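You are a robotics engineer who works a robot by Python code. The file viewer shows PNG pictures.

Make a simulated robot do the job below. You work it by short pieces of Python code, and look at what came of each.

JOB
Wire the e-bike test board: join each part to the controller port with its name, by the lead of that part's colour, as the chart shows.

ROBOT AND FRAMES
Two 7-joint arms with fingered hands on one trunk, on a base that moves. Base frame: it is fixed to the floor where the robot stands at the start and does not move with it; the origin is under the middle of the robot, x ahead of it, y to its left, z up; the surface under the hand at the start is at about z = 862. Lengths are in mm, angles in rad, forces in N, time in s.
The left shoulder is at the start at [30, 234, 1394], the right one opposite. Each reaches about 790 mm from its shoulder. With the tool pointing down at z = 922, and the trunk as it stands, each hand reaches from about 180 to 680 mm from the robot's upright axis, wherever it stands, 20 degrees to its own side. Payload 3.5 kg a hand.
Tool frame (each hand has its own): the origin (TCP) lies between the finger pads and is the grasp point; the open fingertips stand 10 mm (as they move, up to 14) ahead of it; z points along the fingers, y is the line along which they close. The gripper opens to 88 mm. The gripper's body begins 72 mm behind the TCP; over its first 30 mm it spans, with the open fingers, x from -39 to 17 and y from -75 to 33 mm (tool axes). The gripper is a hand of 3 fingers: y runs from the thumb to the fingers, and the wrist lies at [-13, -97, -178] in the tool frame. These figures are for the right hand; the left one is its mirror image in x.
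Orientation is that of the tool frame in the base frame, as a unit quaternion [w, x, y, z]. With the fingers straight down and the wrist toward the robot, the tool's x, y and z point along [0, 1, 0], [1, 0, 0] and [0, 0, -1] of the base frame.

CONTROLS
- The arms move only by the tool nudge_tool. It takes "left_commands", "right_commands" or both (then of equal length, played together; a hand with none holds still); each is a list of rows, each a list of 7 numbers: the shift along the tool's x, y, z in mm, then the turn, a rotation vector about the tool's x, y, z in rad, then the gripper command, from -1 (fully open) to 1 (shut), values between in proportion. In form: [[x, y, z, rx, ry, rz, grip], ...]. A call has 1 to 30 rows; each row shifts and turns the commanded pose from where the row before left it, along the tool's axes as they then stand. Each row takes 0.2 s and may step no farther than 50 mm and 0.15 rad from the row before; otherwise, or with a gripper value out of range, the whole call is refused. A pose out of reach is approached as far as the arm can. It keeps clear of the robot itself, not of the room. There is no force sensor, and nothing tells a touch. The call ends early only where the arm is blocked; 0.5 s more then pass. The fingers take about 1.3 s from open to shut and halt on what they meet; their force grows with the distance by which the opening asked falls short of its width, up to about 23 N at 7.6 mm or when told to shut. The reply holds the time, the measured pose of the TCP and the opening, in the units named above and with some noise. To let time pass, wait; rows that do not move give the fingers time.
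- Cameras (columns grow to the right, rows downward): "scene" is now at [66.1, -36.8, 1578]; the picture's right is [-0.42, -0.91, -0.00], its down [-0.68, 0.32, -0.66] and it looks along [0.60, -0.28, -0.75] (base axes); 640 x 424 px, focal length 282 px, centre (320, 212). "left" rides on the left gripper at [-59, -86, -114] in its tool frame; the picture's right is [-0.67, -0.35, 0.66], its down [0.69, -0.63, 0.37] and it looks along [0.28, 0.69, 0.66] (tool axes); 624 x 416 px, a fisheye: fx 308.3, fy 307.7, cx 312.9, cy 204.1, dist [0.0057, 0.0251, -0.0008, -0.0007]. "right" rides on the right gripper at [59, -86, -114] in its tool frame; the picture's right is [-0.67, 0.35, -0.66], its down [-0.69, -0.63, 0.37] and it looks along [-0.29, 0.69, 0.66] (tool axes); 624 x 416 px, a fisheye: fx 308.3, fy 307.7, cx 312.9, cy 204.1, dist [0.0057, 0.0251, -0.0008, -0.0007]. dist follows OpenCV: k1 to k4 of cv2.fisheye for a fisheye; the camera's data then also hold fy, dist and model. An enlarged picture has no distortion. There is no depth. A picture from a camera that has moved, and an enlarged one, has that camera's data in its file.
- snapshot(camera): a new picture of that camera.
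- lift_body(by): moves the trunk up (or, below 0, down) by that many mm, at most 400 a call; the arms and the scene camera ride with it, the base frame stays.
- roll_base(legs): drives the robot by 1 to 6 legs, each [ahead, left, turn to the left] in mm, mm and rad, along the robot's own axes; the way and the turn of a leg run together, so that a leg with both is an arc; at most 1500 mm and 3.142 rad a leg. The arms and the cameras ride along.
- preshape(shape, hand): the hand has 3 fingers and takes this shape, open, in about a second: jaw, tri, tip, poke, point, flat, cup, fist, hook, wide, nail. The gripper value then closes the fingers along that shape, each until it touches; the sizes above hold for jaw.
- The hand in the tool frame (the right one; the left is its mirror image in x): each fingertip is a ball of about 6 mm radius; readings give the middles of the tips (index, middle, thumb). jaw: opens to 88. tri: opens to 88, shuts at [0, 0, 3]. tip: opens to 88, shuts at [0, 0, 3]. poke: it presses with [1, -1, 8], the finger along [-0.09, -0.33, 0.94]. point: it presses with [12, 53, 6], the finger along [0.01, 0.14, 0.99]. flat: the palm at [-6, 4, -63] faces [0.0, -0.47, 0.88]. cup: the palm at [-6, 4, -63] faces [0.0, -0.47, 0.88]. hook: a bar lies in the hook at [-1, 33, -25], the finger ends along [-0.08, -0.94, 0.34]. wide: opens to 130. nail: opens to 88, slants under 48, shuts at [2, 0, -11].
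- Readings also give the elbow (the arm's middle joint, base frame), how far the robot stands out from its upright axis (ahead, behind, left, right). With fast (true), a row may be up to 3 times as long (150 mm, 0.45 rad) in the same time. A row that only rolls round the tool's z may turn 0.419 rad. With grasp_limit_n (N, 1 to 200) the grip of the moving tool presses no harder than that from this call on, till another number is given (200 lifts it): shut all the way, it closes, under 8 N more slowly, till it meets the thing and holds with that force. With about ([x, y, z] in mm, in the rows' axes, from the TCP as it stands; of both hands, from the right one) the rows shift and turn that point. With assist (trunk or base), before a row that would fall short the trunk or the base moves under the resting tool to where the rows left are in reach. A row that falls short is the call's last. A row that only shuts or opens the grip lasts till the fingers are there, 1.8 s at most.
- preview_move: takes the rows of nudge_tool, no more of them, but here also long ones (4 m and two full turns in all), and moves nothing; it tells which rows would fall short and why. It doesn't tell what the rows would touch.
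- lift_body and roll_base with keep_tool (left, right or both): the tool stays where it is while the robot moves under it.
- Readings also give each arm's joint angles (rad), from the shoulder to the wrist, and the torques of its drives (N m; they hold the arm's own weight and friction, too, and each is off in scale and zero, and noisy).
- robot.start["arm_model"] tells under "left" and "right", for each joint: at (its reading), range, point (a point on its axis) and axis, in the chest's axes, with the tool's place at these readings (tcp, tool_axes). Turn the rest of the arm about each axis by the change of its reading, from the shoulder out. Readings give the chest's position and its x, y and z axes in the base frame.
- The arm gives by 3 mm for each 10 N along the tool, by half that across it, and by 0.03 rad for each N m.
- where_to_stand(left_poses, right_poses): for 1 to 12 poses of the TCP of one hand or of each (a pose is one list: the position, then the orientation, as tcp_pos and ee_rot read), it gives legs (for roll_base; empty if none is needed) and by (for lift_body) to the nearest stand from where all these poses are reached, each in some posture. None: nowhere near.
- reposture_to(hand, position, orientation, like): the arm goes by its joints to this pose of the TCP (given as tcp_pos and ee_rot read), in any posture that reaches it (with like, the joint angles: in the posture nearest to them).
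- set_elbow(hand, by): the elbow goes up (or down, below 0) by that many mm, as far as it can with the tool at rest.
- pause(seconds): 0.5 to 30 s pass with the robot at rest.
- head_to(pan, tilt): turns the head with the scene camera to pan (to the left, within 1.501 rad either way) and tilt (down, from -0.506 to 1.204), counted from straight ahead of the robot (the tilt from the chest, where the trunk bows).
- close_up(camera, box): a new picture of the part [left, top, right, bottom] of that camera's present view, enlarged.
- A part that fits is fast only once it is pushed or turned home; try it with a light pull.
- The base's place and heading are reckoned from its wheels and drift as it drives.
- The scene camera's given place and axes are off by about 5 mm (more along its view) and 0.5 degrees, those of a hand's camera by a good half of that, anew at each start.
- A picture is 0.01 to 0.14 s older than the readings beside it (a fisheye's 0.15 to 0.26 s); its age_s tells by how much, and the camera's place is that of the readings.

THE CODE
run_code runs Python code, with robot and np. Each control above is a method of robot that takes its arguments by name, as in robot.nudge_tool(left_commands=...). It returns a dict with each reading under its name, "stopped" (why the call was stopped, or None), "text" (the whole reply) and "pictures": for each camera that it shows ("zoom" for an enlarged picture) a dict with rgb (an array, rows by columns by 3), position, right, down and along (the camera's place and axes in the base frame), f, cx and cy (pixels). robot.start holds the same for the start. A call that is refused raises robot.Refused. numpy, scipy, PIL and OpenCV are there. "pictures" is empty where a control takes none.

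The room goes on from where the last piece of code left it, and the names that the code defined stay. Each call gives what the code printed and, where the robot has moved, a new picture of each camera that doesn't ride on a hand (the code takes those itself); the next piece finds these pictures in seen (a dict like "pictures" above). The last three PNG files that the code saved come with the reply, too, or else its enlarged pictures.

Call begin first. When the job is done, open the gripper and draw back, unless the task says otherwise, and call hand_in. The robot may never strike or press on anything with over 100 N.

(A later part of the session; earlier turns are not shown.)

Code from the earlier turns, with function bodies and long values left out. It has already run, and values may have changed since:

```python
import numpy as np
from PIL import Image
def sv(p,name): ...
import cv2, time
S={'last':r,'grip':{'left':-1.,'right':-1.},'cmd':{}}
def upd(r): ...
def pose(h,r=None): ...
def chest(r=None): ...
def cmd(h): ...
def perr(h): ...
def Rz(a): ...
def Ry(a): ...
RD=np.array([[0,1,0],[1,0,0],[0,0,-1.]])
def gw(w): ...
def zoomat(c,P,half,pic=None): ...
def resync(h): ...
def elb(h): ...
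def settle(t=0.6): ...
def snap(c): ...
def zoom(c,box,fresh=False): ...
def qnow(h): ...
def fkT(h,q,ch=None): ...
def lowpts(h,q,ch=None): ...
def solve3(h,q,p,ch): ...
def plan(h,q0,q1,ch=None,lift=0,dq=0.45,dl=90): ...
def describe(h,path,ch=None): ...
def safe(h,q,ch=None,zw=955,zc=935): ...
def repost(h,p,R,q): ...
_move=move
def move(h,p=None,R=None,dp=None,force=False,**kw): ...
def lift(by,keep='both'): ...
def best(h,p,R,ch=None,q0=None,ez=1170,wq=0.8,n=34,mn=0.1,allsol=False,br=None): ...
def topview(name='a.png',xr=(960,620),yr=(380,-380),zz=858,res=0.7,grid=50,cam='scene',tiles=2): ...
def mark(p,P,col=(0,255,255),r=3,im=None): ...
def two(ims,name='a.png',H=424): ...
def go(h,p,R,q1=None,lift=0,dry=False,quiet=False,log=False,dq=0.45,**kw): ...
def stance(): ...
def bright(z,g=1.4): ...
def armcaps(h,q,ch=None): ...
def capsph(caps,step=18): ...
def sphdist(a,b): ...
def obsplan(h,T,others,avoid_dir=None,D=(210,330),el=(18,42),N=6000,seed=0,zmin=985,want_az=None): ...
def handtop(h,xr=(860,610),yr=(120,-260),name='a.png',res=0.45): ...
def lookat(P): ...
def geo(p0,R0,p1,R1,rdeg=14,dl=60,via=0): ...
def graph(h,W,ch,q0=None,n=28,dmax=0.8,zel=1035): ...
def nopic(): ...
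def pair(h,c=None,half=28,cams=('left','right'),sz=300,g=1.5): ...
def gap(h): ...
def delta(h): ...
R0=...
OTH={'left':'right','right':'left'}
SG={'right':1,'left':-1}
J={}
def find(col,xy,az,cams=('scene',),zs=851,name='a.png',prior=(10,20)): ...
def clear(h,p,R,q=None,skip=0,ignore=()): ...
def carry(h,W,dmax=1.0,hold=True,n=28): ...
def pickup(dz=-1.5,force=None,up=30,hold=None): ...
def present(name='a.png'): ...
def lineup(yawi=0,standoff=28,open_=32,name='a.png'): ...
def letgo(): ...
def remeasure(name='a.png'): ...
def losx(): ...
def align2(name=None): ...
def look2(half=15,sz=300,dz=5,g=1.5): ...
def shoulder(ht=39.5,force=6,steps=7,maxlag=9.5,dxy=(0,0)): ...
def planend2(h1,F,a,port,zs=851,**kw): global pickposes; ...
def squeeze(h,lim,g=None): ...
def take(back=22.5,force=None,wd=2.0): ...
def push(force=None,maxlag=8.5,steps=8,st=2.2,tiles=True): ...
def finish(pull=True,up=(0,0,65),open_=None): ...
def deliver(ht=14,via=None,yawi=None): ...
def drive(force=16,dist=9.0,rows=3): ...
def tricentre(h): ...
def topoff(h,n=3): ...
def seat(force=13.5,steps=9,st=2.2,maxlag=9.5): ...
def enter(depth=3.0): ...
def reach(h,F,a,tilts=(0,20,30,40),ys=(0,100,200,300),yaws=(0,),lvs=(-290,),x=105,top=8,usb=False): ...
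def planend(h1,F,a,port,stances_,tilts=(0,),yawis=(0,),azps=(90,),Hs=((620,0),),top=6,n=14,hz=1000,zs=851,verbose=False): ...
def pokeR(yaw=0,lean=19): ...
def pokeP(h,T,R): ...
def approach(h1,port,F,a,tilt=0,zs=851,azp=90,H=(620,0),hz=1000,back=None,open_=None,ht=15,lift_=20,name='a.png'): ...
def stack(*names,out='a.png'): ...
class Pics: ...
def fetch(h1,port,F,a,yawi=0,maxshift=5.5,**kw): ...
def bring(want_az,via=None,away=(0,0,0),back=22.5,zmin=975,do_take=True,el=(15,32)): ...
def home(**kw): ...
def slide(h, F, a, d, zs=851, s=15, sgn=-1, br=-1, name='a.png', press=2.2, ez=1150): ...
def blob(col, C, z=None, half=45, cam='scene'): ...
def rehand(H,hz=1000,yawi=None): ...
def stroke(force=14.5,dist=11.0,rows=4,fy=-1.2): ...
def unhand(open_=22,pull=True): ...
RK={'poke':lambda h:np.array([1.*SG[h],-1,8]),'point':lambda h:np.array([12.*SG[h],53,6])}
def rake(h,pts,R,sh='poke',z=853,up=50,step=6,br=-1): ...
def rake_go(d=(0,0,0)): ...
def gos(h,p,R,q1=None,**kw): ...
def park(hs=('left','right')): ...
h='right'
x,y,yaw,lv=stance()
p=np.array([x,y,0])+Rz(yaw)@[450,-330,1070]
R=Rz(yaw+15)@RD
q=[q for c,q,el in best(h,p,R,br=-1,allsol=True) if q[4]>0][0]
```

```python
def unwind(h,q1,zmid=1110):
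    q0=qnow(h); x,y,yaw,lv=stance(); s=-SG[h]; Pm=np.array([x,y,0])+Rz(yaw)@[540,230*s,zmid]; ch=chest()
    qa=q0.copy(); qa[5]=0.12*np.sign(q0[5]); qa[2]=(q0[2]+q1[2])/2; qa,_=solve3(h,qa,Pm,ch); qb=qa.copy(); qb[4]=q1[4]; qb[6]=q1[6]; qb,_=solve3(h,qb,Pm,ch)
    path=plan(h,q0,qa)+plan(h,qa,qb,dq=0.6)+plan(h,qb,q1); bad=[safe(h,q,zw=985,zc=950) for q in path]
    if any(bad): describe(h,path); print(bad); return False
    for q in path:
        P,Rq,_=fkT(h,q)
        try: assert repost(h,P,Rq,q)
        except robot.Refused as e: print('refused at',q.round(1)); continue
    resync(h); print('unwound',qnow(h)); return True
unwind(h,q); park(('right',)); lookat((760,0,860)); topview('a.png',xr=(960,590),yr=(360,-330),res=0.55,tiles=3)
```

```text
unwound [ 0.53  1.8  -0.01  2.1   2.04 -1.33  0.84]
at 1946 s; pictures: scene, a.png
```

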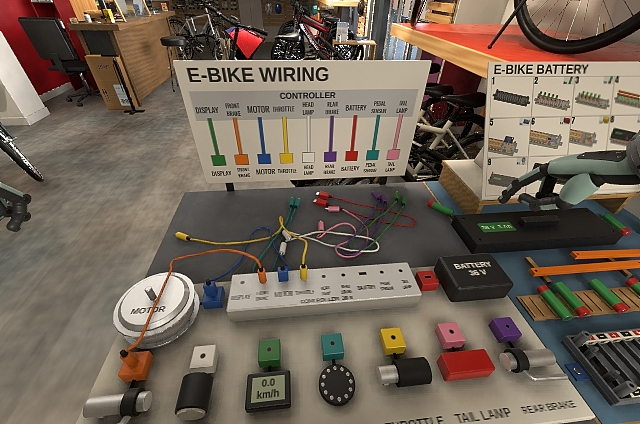

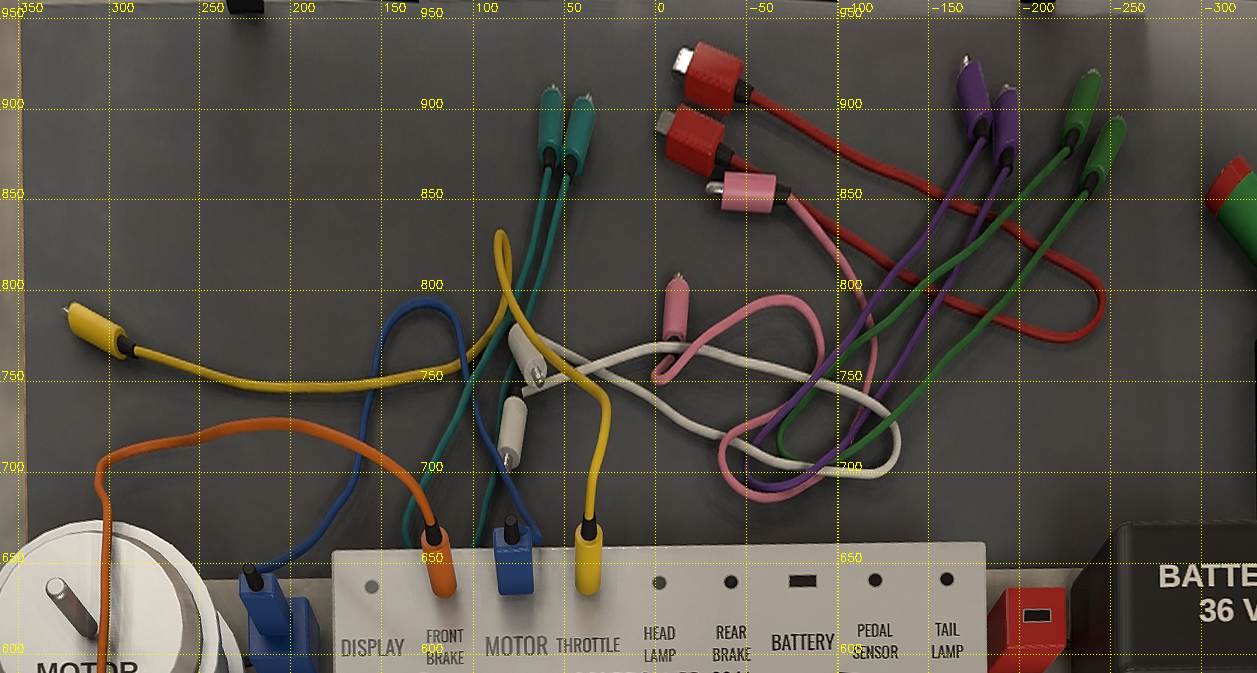

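```python
def rake(h,pts,R,sh='poke',z=853,up=50,step=6,br=-1,hov=22):
    pts=[np.r_[p,z][:3] for p in pts]; g=RK[sh](h); Pz=lambda T:np.array(T,float)-R@g
    W=[(Pz(pts[0]+[0,0,up+50]),R),(Pz(pts[0]+[0,0,up]),R)]+[(Pz(p),R) for p in pts]; path,c=graph(h,W,chest(),dmax=0.5); assert path,c
    print('clear',[clear(h,*w,q,skip=35,ignore=('mat',))[0] for w,q in zip(W[2:],path[2:])],path[2].round(1))
    assert gos(h,W[0][0],R,q1=path[0])
    if S['last'][h+'_shape']!=sh: upd(robot.preshape(shape=sh,hand=h)); S['grip'][h]=-1.0
    assert repost(h,*W[1],path[1]); move(h,Pz(pts[0]+[0,0,hov]),step=12,quiet=True); settle(0.5); e=perr(h)[0]*0.7; J['rk']=(h,R,pts,e,up,step,g)
    pic=snap(h); zz=zoomat(h,pts[0],70,pic); two([mark(zz,pts+[pts[0]+[0,0,6.5]],im=bright(zz,1.4))],'a.png',H=330)
F,a,w=find('white',(722,78),172,name='b.png',prior=(6,12))
rake('right',[(719,94),(716,55),(712,22)],Rz(65)@Ry(-8)@RD,z=857.5,up=60)
```

```text
white front [709.26  81.03 857.87] az 171.8 el 0.3 w [-0.14 -0.99  0.  ]
clear [('plug_c_yellow', 9), ('plug_c_yellow', 30), ('ctrl', 45)] [ 1.7  0.6 -1.5  1.2 -1.3  0.7  2.5]
at 1959 s; pictures: scene, b.png, a.png
```

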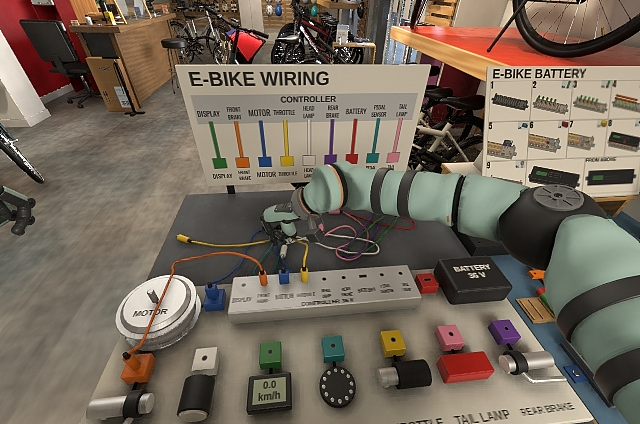

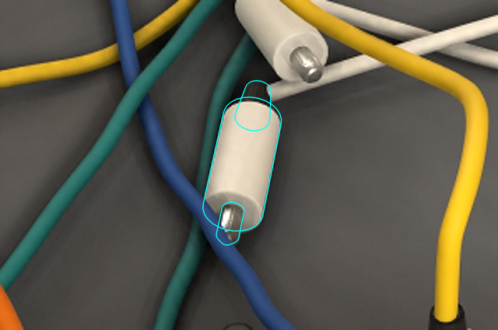

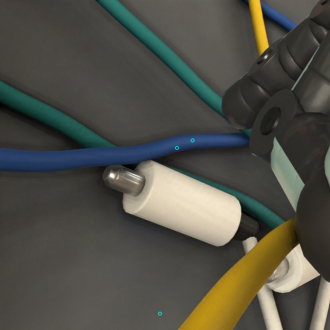

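```python
rake_go((8,-2.5,0)); park(('right',)); lookat((740,30,860)); topview('a.png',xr=(860,620),yr=(160,-140),res=0.45,tiles=1)
```

```text
[-0.   0.2 -0.2] [-1.6 -0.6  0.8] [-0.9 -0.8  0. ]
at 1979 s; pictures: scene, b.png, a.png
```

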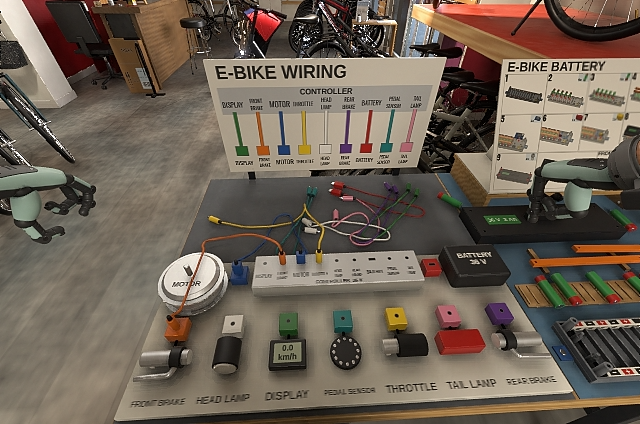

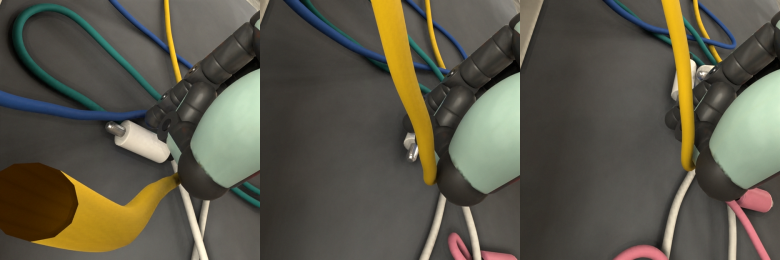

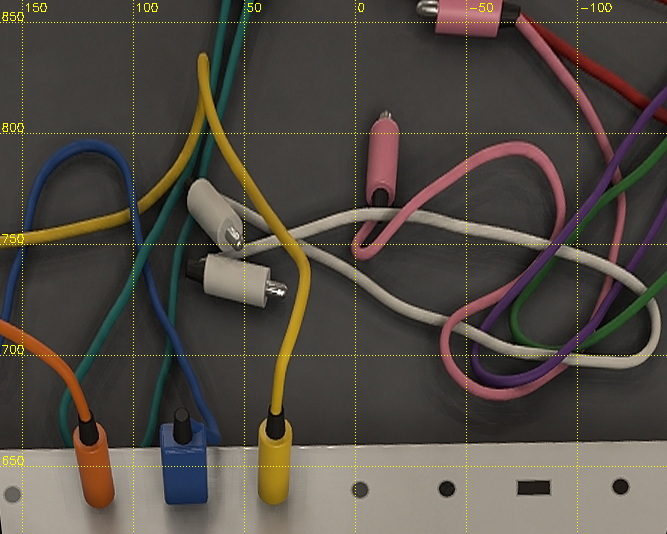

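```python
F,a,w=find('white',(733,53),-100,name=None,prior=(6,12))
rake('right',[(746,41),(726,42)],Rz(55)@Ry(-8)@RD,z=857.5,up=60); rake_go(); park(('right',)); topview('a.png',xr=(820,660),yr=(140,-60),res=0.4,tiles=1)
```

```text
white front [731.    39.95 857.78] az -104.1 el -0.1 w [ 0.97 -0.24 -0.  ]
clear [('plug_c_yellow', 33), ('plug_c_yellow', 26)] [ 1.8  0.5 -2.2  1.  -0.1  0.4  2. ]
[ 0.4  0.8 -1.7] [ 0.9  0.7 -0.2]
at 2000 s; pictures: scene, b.png, a.png
```

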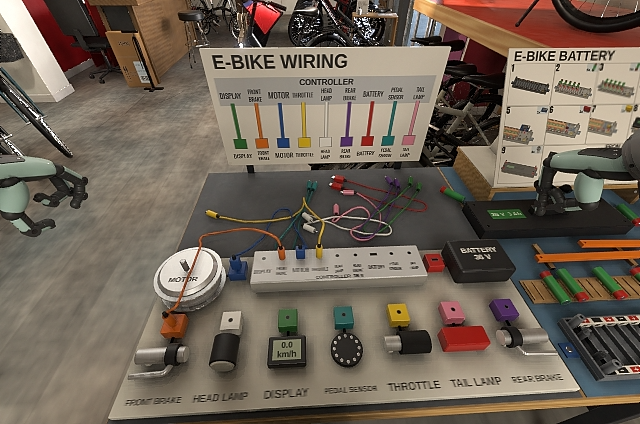

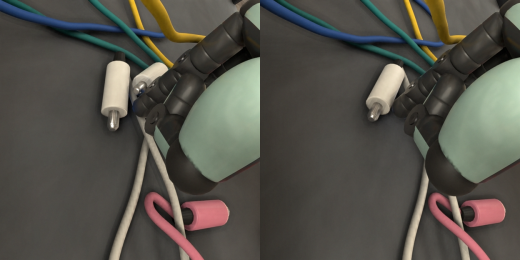

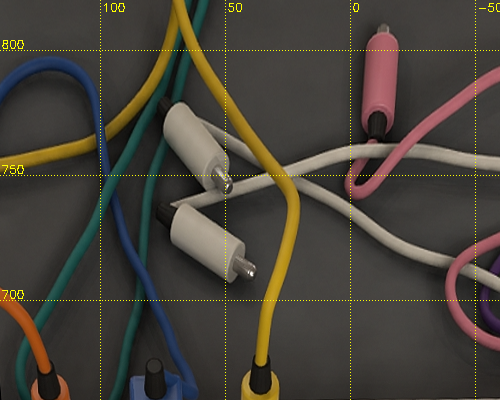

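```python
F,a,w=find('white',(724,58),-127,prior=(6,12))
planend('right',F,a,'c_white',[(92,57,0,-246),(105,150,0,-246)],Hs=((650,40),(650,-20)),azps=(75,90),yawis=(0,-30))
```

```text
white front [715.49  46.08 857.8 ] az -125.9 el 0.0 w [ 0.81 -0.59 -0.  ]
0 bad 
1.6 (105, 150, 0, -246) tilt 0 azp 90 (650, -20) yawi -30 1.0 0.6 [ 1.3 -2.1  1.2 -1.4] [-1.8  0.1 -1.6] [ 1.6  1.1 -0.9  2.4] [ 1.5  1.3 -1.4  1.5]
1.7 (105, 150, 0, -246) tilt 0 azp 75 (650, 40) yawi -30 1.0 0.7 [ 1.4  1.5 -1.6  2.4] [ 0.8 -0.8  2.6] [ 1.6  1.4 -0.8  1.6] [ 1.5  1.3 -1.4  1.5]
1.7 (105, 150, 0, -246) tilt 0 azp 90 (650, 40) yawi -30 1.0 0.7 [ 1.4 -2.4  1.4 -1.6] [-2.2  0.4 -1.4] [ 1.8  1.1 -0.9  2.3] [ 1.5  1.3 -1.4  1.5]
1.8 (105, 150, 0, -246) tilt 0 azp 75 (650, -20) yawi -30 1.2 0.6 [ 1.4  1.5 -1.6  2.4] [ 0.9 -0.6  2.3] [ 1.5  1.3 -0.9  1.7] [ 1.5  1.3 -1.4  1.5]
1.8 (105, 150, 0, -246) tilt 0 azp 90 (650, -20) yawi 0 1.0 0.8 [ 1.3 -2.1  1.2 -1.4] [-1.8  0.1 -1.6] [ 1.6  1.1 -0.9  2.4] [ 1.4  1.5 -1.8  2.2]
1.9 (92, 57, 0, -246) tilt 0 azp 90 (650, 40) yawi -30 1.1 0.7 [ 1.  -2.2  1.5 -1.7] [-2.4  0.9 -1.6] [ 1.9  1.2 -0.9  2. ] [ 1.7  1.3 -1.3  1.5]
at 2000 s; pictures: a.png
```

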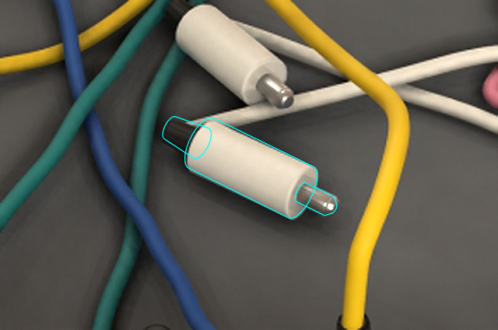

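```python
d=approach('right','c_white',F,a,H=(660,-20),hz=1005,open_=21,ht=20); Image.open('a.png').copy().save('b.png')
Image.fromarray(np.hstack(np.split(pair('right',c=F+[0,0,30],half=65,cams=('right','scene'),sz=330),2))).save('a.png')
```

```text
clear [('plug_c_blue', 16), ('plug_c_orange', 21), ('plug_c_yellow', 23)] q [ 1.8  0.2 -1.9  0.9 -2.2  1.4 -1.7]
white front [714.27  45.2  857.8 ] az -124.1 el 0.0 w [ 0.83 -0.56 -0.  ]
shift [-1.2 -0.9  0. ] score 129
at 2016 s; pictures: scene, b.png, a.png
```

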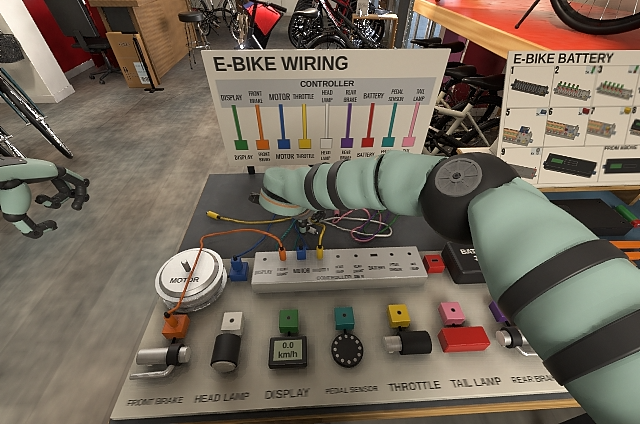

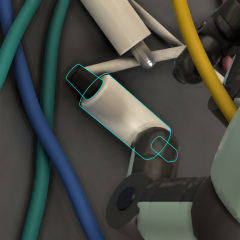

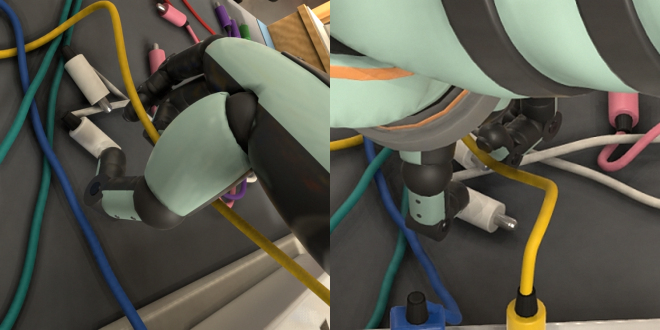

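```python
h='right'; squeeze(h,6,gw(40)); move(h,dp=[-8,10,55],step=10,quiet=True); squeeze(h,4,1.0); settle(0.5); T=[pair(h,c=F+[0,0,40],half=65,cams=('right',),sz=300)]
move(h,dp=[0,0,-58],step=8,quiet=True); move(h,dp=[8,-10,0],step=6,quiet=True); squeeze(h,6,gw(21)); settle(0.5)
T+=np.split(pair(h,c=F+[0,0,30],half=65,cams=('right','scene'),sz=300),2); Image.fromarray(np.hstack(T)).save('a.png')
```

```text
at 2026 s; pictures: scene, a.png
```

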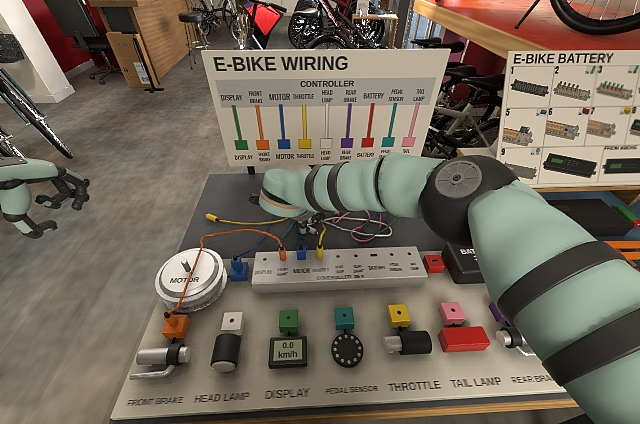

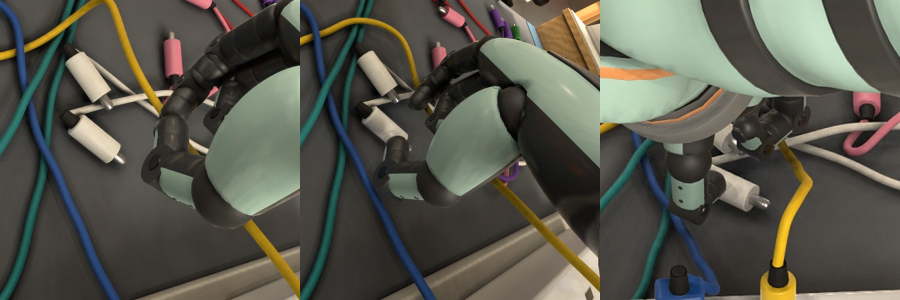

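```python
def fetch2(yawi=0):
    PC=Pics()
    try:
        ok=pickup(); PC.add(); assert ok,'not held'
        lookat(J['Hc']-[0,0,50]); present(); PC.add()
        if not J['usb']: delta(J['h1'])
        lineup(yawi); PC.add()
    finally: PC.done()
fetch2(yawi=-30)
```

```text
tips z [857.5 885.9 857. ] gap 19.7 [[4.3, 7.8, -11.5], [-7.3, -1.9, -48.4], [1.9, -11.9, -12.2]]
held [ -3.8  -1.8 -12.6] [-0.99  0.1  -0.1 ] | a [ 0.1  -0.77 -0.63] tip-port [ 52.4 -35.6  98.3]  ties [None, None]
gap 19.7 [[4.3, 7.8, -11.5], [-7.3, -1.9, -48.4], [1.9, -11.9, -12.2]]
pinch 6.9 behind front, outward 0.0, pivot -5.9 deg, gap 19.7
take posture [ 1.5  0.8 -1.2  1.8  0.9 -1.   2.3] [('plug_c_yellow', 86), ('plug_c_blue', 93), ('plug_c_orange', 96)]
h2 camera says [2.3 1.2 0.1] [ 0.03  0.01 -0.  ]
at 2051 s; pictures: scene, c.png
```

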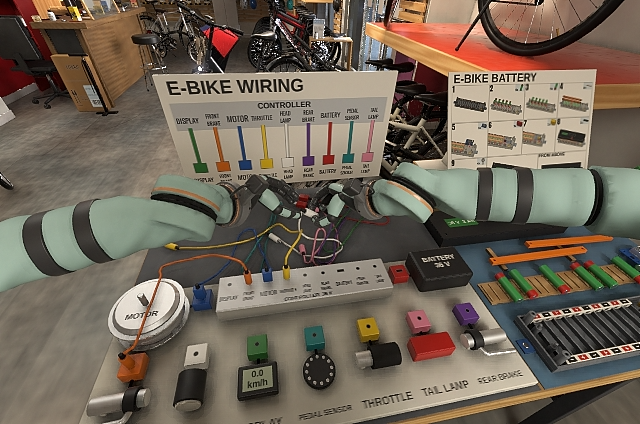

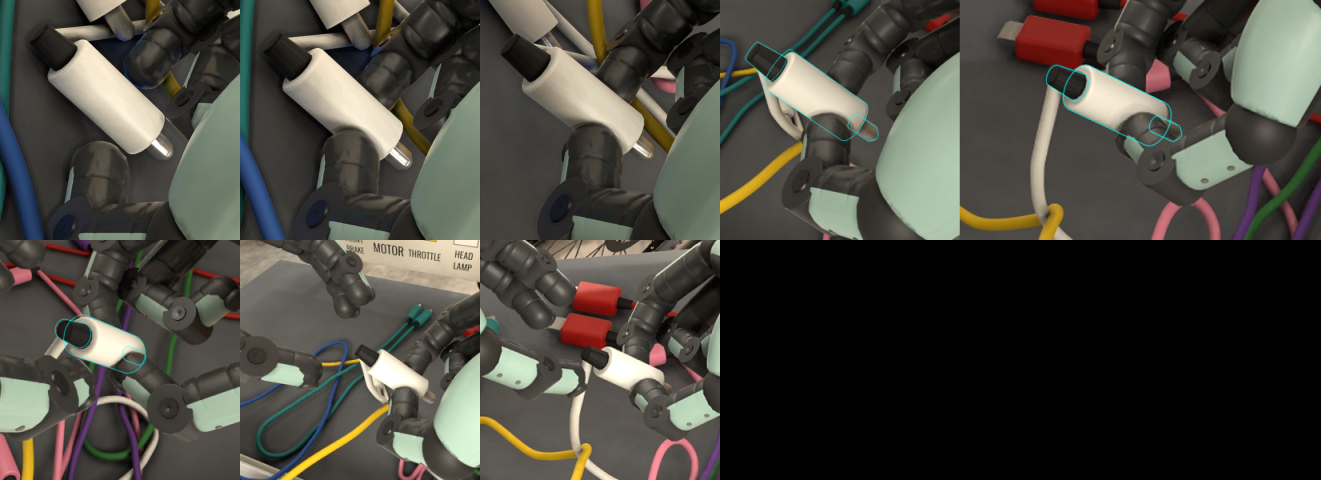

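```python
take(back=22.5,force=6,wd=0); assert gap('left')>15; letgo(); h='left'
move('right',dp=[-40,-130,30],step=25,quiet=True)
R=Rz(-30)@RD; p,R0=cmd(h); carry(h,geo(p,R0,[690,0,1040],R,rdeg=16)); lookat((720,-20,980))
def sview2(box=(170,60,470,330),sz=330):
    snap('scene'); z=zoom('scene',box); im=bright(z,1.15); return cv2.resize(im,(int(im.shape[1]*sz/im.shape[0]),sz),interpolation=cv2.INTER_AREA)
T=[sview2()]
for p in ([690,10,1090],[685,20,1140]): carry(h,[(np.array(p,float),R)]); settle(0.5); T.append(sview2())
Image.fromarray(np.hstack(T)).save('b.png'); print(S['last']['left_fingertips'])
```

```text
[[-9.1, 5.4, 4.7], [6.9, 7.2, 2.4], [-0.6, -12.3, 3.3]] gap 18.6 w 1.4
held [-0.8 -0.3 26. ] [-0.02  0.    1.  ] | a [ 0.1  -0.78 -0.62] tip-port [ 54.8 -36.6  97.5]  ties [None, None]
Traceback (most recent call last):
  File "code260", line 2, in <module>
    move('right',dp=[-40,-130,30],step=25,quiet=True)
    ~~~~^^^^^^^^^^^^^^^^^^^^^^^^^^^^^^^^^^^^^^^^^^^^^
  File "code29", line 70, in move
    if bad or e>3: raise RuntimeError(f'guard {h} {bad} e={e:.1f} q={q} {lowpts(h,q)}')
                   ^^^^^^^^^^^^^^^^^^^^^^^^^^^^^^^^^^^^^^^^^^^^^^^^^^^^^^^^^^^^^^^^^^^^
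RuntimeError: guard right ['limit'] e=0.2 q=[ 1.29  1.74 -1.14  1.81 -0.98  0.69 -2.97] {'tcp': array([ 622.19, -243.84, 1054.37]), 'elbow': array([ 251.04, -460.71, 1196.5 ]), 'wrist': array([ 525.23, -378.46, 1171.13]), 'cam': array([ 536.18, -282.61, 1176.73])}
at 2062 s; pictures: scene, b.png
```

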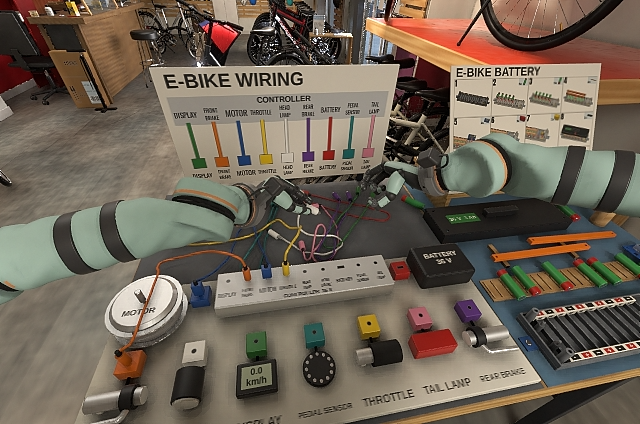

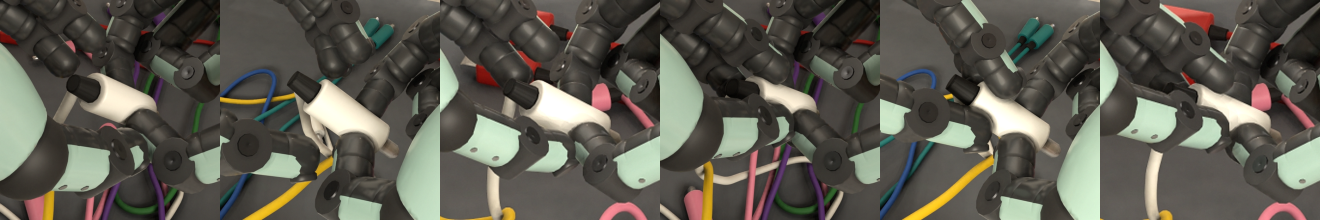

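```python
h='left'; p,R0=cmd('right'); carry('right',[(p+[0,-70,30],Rz(15)@R0)],hold=False)
R=Rz(-30)@RD; p,R0=cmd(h); carry(h,geo(p,R0,[690,0,1040],R,rdeg=18)); lookat((720,-20,960))
def sview2(box=(170,60,470,330),sz=330):
    snap('scene'); z=zoom('scene',box); im=bright(z,1.15); return cv2.resize(im,(int(im.shape[1]*sz/im.shape[0]),sz),interpolation=cv2.INTER_AREA)
T=[sview2()]
for p in ([690,10,1090],[680,25,1140]): carry(h,[(np.array(p,float),R)]); T.append(sview2())
Image.fromarray(np.hstack(T)).save('b.png'); print(S['last']['left_fingertips'])
```

```text
Traceback (most recent call last):
  File "code261", line 1, in <module>
    h='left'; p,R0=cmd('right'); carry('right',[(p+[0,-70,30],Rz(15)@R0)],hold=False)
                                 ~~~~~^^^^^^^^^^^^^^^^^^^^^^^^^^^^^^^^^^^^^^^^^^^^^^^
  File "code179", line 5, in carry
    path,c=graph(h,W,chest(),q0=qnow(h),dmax=dmax,n=n); assert path,c
                                                               ^^^^
AssertionError: ('break', 0)
at 2062 s; pictures: none, as the robot has not moved
```

```python
h='left'; print(pose('right')[0],qnow('right'))
R=Rz(-30)@RD; p,R0=cmd(h); carry(h,geo(p,R0,[690,10,1040],R,rdeg=18)); lookat((720,-20,960))
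def sview2(box=(170,60,470,330),sz=330):
    snap('scene'); z=zoom('scene',box); im=bright(z,1.15); return cv2.resize(im,(int(im.shape[1]*sz/im.shape[0]),sz),interpolation=cv2.INTER_AREA)
T=[sview2()]
for p in ([690,15,1090],[680,25,1140]): carry(h,[(np.array(p,float),R)]); T.append(sview2())
Image.fromarray(np.hstack(T)).save('b.png'); print(S['last']['left_fingertips'])
```

```text
[ 660.88 -114.75 1024.  ] [ 1.65  1.43 -1.5   1.87 -1.52  0.46 -2.22]
[[-6.8, 3.1, 4.1], [8.1, 7.8, 3.8], [0.9, -11.1, 2.6]]
at 2069 s; pictures: scene, b.png
```

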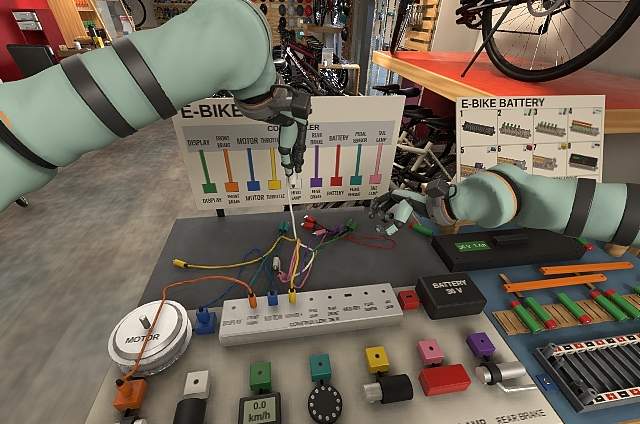

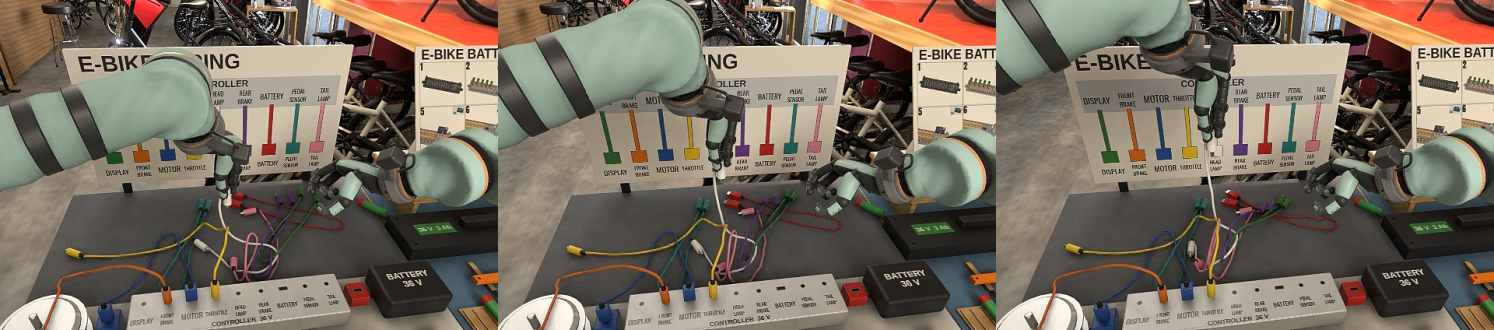

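```python
snap('scene'); sv(zoom('scene',[235,195,385,305]),'b.png'); pic=snap('right'); z=zoomat('right',[720,0,910],95,pic); Image.fromarray(bright(z,1.4)).save('a.png')
```

```text
at 2071 s; pictures: b.png, a.png
```

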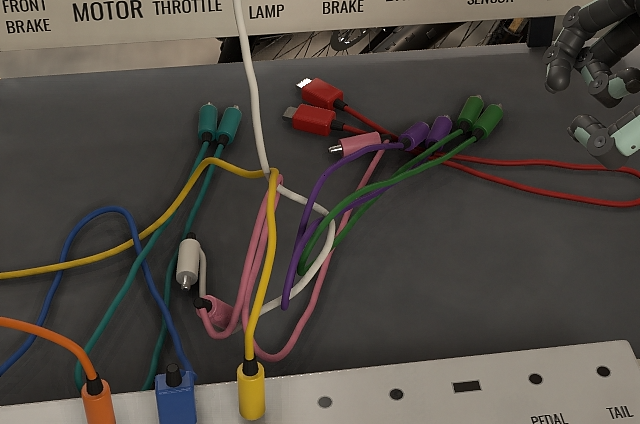

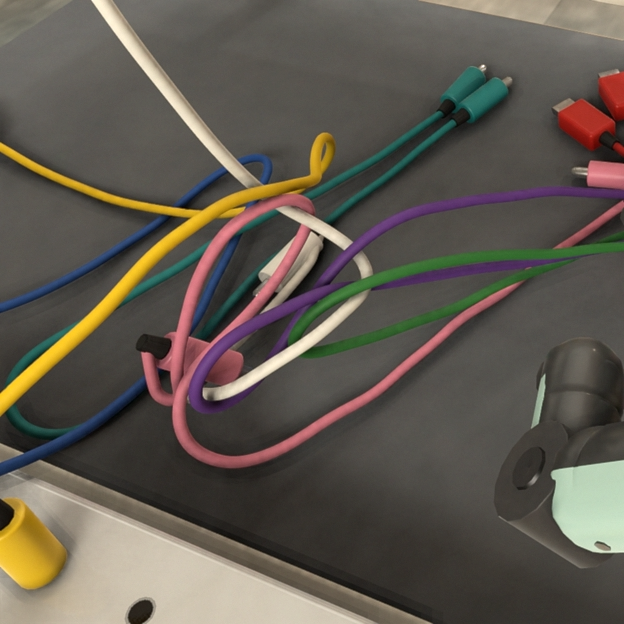

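```python
T=[]
def vtile(P=(715,10,960),half=62,sz=330):
    pic=snap('scene'); z=zoomat('scene',P,half,pic); im=bright(z,1.2); W_=im.shape[1]; im=im[:,W_//6:W_-W_//6]; return cv2.resize(im,(int(im.shape[1]*sz/im.shape[0]),sz),interpolation=cv2.INTER_AREA)
for i in range(3):
    lift(55,keep=None); T.append(vtile()); print(pose('left')[0],S['last']['left_fingertips'])
    if gap('left')<14: break
Image.fromarray(np.hstack(T)).save('b.png')
```

```text
lift None [-255.0, 199.0] False
[ 681.     24.11 1192.4 ] [[-6.8, 3.1, 4.1], [8.1, 7.8, 3.8], [0.9, -11.1, 2.6]]
lift None [-310.0, 144.0] False
[ 679.94   24.68 1249.1 ] [[-6.8, 3.1, 4.1], [8.1, 7.8, 3.8], [0.9, -11.1, 2.6]]
lift None [-365.0, 89.0] False
[ 681.11   23.51 1303.5 ] [[-6.8, 3.1, 4.1], [8.1, 7.8, 3.8], [0.9, -11.1, 2.6]]
at 2075 s; pictures: scene, b.png
```

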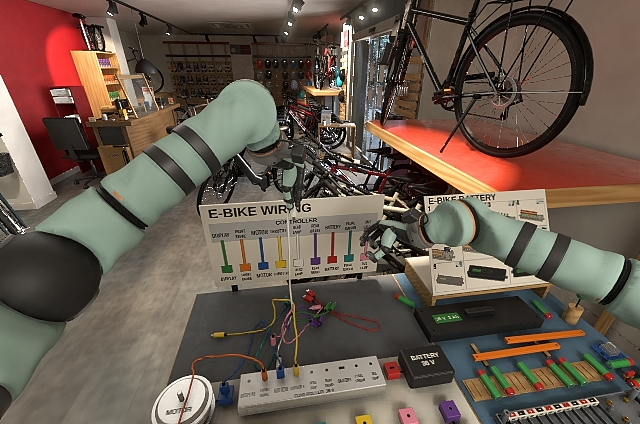

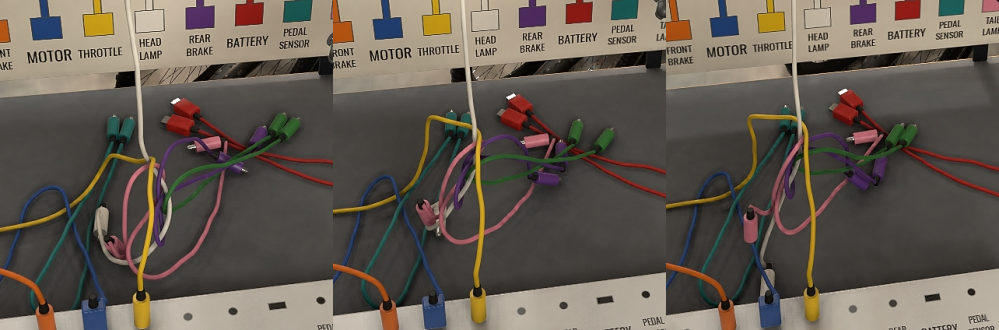

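```python
lookat((700,10,930)); pic=snap('scene'); sv(zoomat('scene',[700,10,930],42,pic),'b.png'); pic=snap('right'); z=zoomat('right',[700,20,940],75,pic); Image.fromarray(bright(z,1.4)).save('a.png')
```

```text
at 2078 s; pictures: scene, b.png, a.png
```

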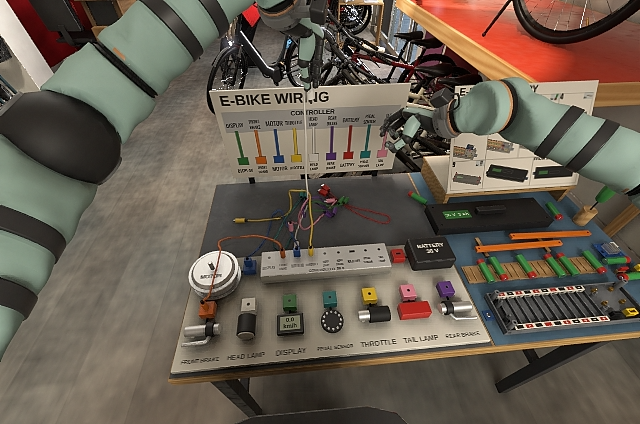

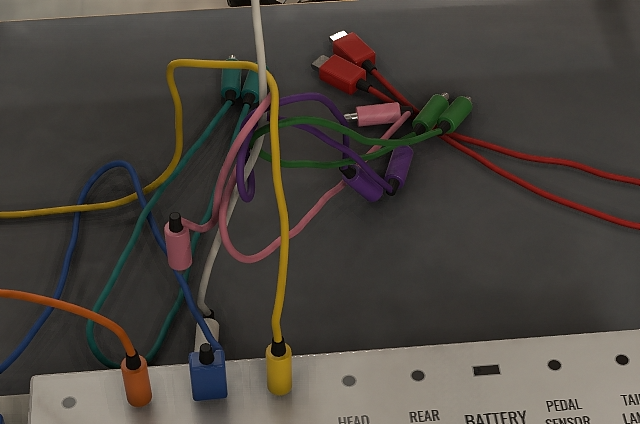

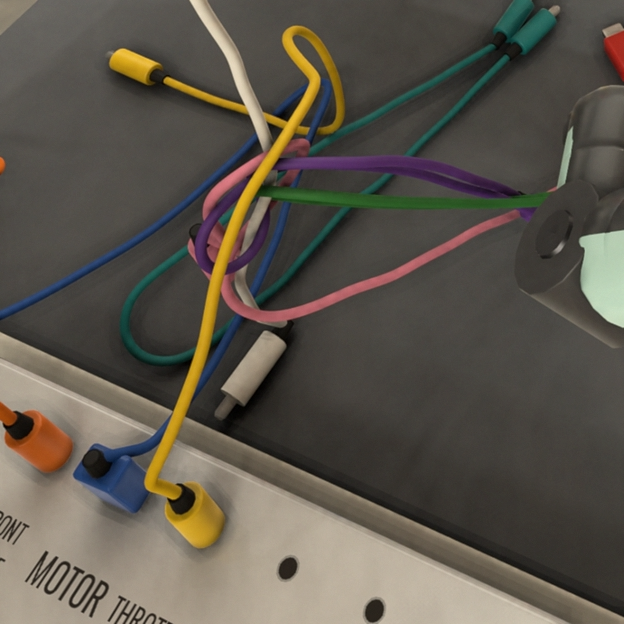

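```python
h='left'; T=[]; resync(h); p,R=cmd(h); print(p,qnow(h))
lift(80,keep=None); lookat((700,10,1000)); T.append(vtile((700,10,960),45)); p,R=cmd(h)
for dz in (45,45):
    p=p+[-8,8,dz]
    try: carry(h,[(p,R)])
    except AssertionError as e: print(e); break
    settle(0.5); T.append(vtile((700,10,980),48))
print(pose(h)[0],S['last']['left_fingertips']); Image.fromarray(np.hstack(T)).save('b.png')
```

```text
[ 680.3    25.14 1304.2 ] [ 1.69  0.38 -0.77  1.    1.66 -1.75  0.91]
lift None [-445.0, 9.0] False
[ 663.33   42.14 1475.4 ] [[-6.8, 3.1, 4.1], [8.1, 7.8, 3.8], [0.2, -11.8, 3.1]]
at 2086 s; pictures: scene, b.png
```

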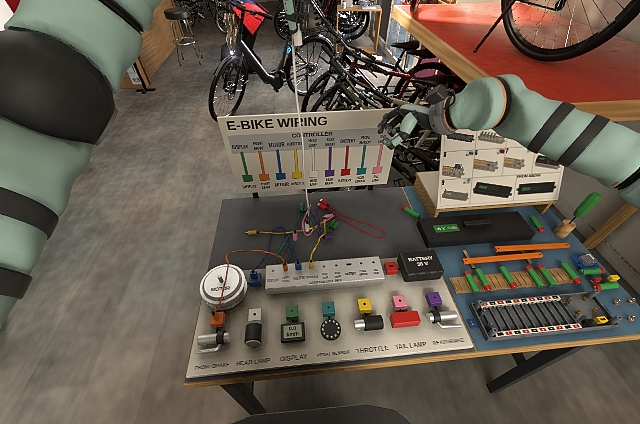

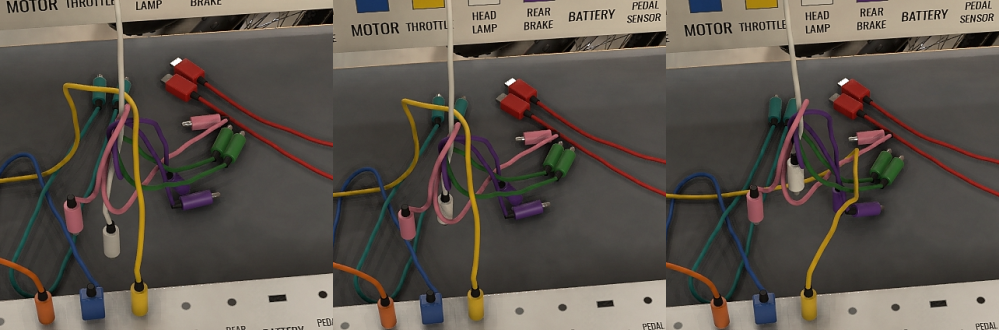

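```python
T=[]; p,R=cmd(h); print(qnow(h))
for d in ([-8,5,30],[-8,5,30],[-10,8,25]):
    p=p+d
    try: carry(h,[(p,R)])
    except AssertionError as e: print(e); break
    settle(0.6); T.append(vtile((690,10,1000),48))
print(pose(h)[0],qnow(h),S['last']['left_fingertips']); Image.fromarray(np.hstack(T)).save('b.png')
```

```text
[ 1.82  0.33 -0.58  0.81  1.7  -1.96  0.88]
[ 636.97   58.9  1559.2 ] [ 2.04  0.35 -0.58  0.57  1.83 -2.07  0.84] [[-6.8, 3.1, 4.1], [8.1, 7.8, 3.8], [0.2, -11.8, 3.1]]
at 2092 s; pictures: scene, b.png
```

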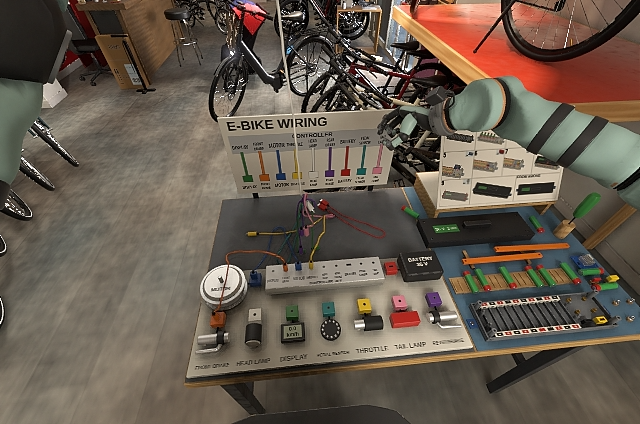

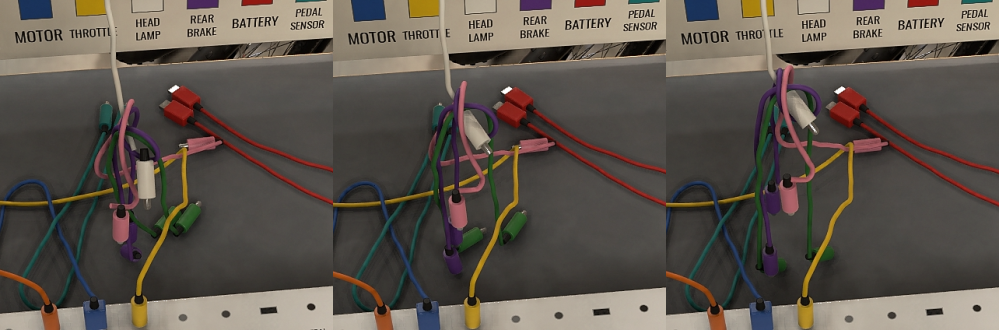

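```python
import inspect
print(stance(), chest())
for h in ('left','right'):
    print(h, pose(h)[0], qnow(h), gap(h))
```

```text
(np.float64(92.20299434099503), np.float64(57.474367450320855), np.float64(-0.4770514920464699), -3.0) (array([  62.96,   56.79, 1372.1 ]), array([[ 1.,  0.,  0.],
       [-0.,  1., -0.],
       [-0.,  0.,  1.]]))
left [ 636.97   58.9  1559.2 ] [ 2.04  0.35 -0.58  0.57  1.83 -2.07  0.84] 17.25
right [ 661.88 -115.45 1268.3 ] [ 1.12  1.14 -0.96  1.59 -1.71  0.79 -2.46] 40.3
at 2092 s; pictures: none, as the robot has not moved
```

```python
lookat((680,40,1050)); p=snap('scene'); sv(p,'a.png')
z=zoomat('scene',(660,50,1090),45,p); sv(z,'b.png')
z=zoomat('scene',(700,40,900),70,p); sv(z,'c.png')
```

```text
at 2096 s; pictures: scene, a.png, b.png, c.png
```

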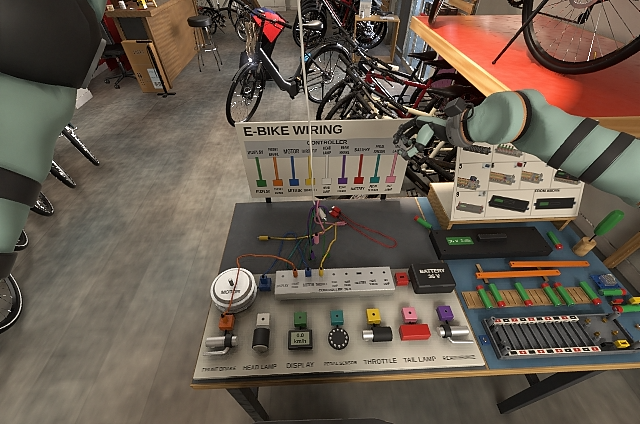

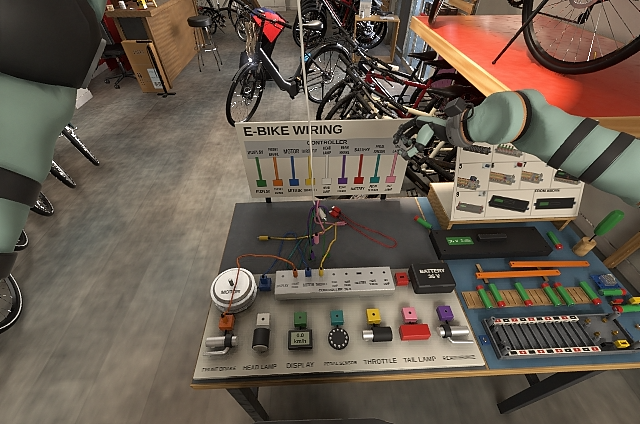

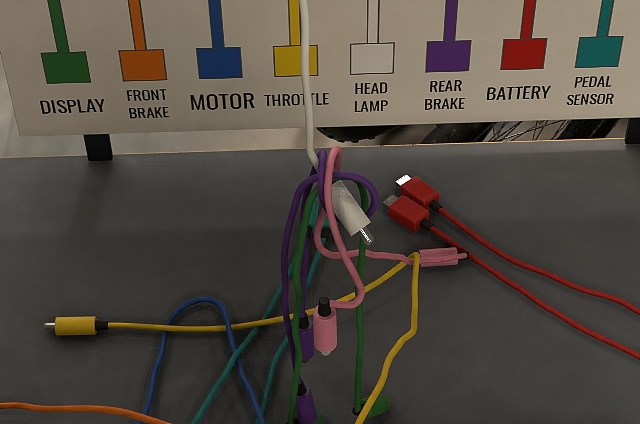

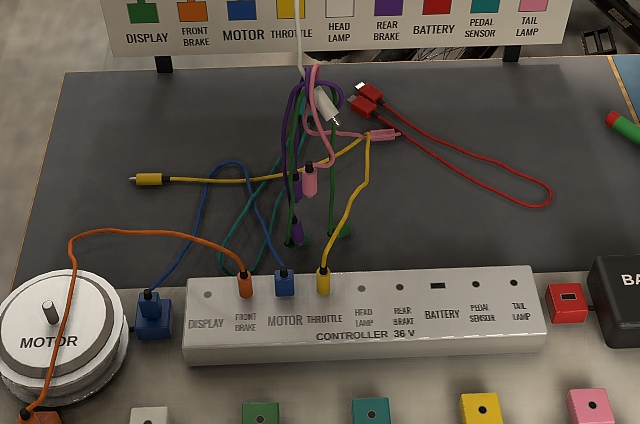

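```python
p=snap('scene'); z=zoom('scene',[300,190,345,220]); 
r=snap('right'); print(r['position'],r['along'])
z2=zoomat('right',(655,45,1085),40,r)
two([z['rgb'],z2['rgb']],'a.png',H=520); sv(r,'b.png')
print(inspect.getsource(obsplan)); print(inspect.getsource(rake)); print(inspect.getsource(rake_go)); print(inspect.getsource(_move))
```

```text
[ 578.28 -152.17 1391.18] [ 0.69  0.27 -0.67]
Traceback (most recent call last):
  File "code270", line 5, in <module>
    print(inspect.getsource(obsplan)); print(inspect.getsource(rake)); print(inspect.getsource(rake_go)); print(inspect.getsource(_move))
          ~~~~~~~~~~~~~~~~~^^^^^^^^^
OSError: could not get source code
at 2096 s; pictures: a.png, b.png
```

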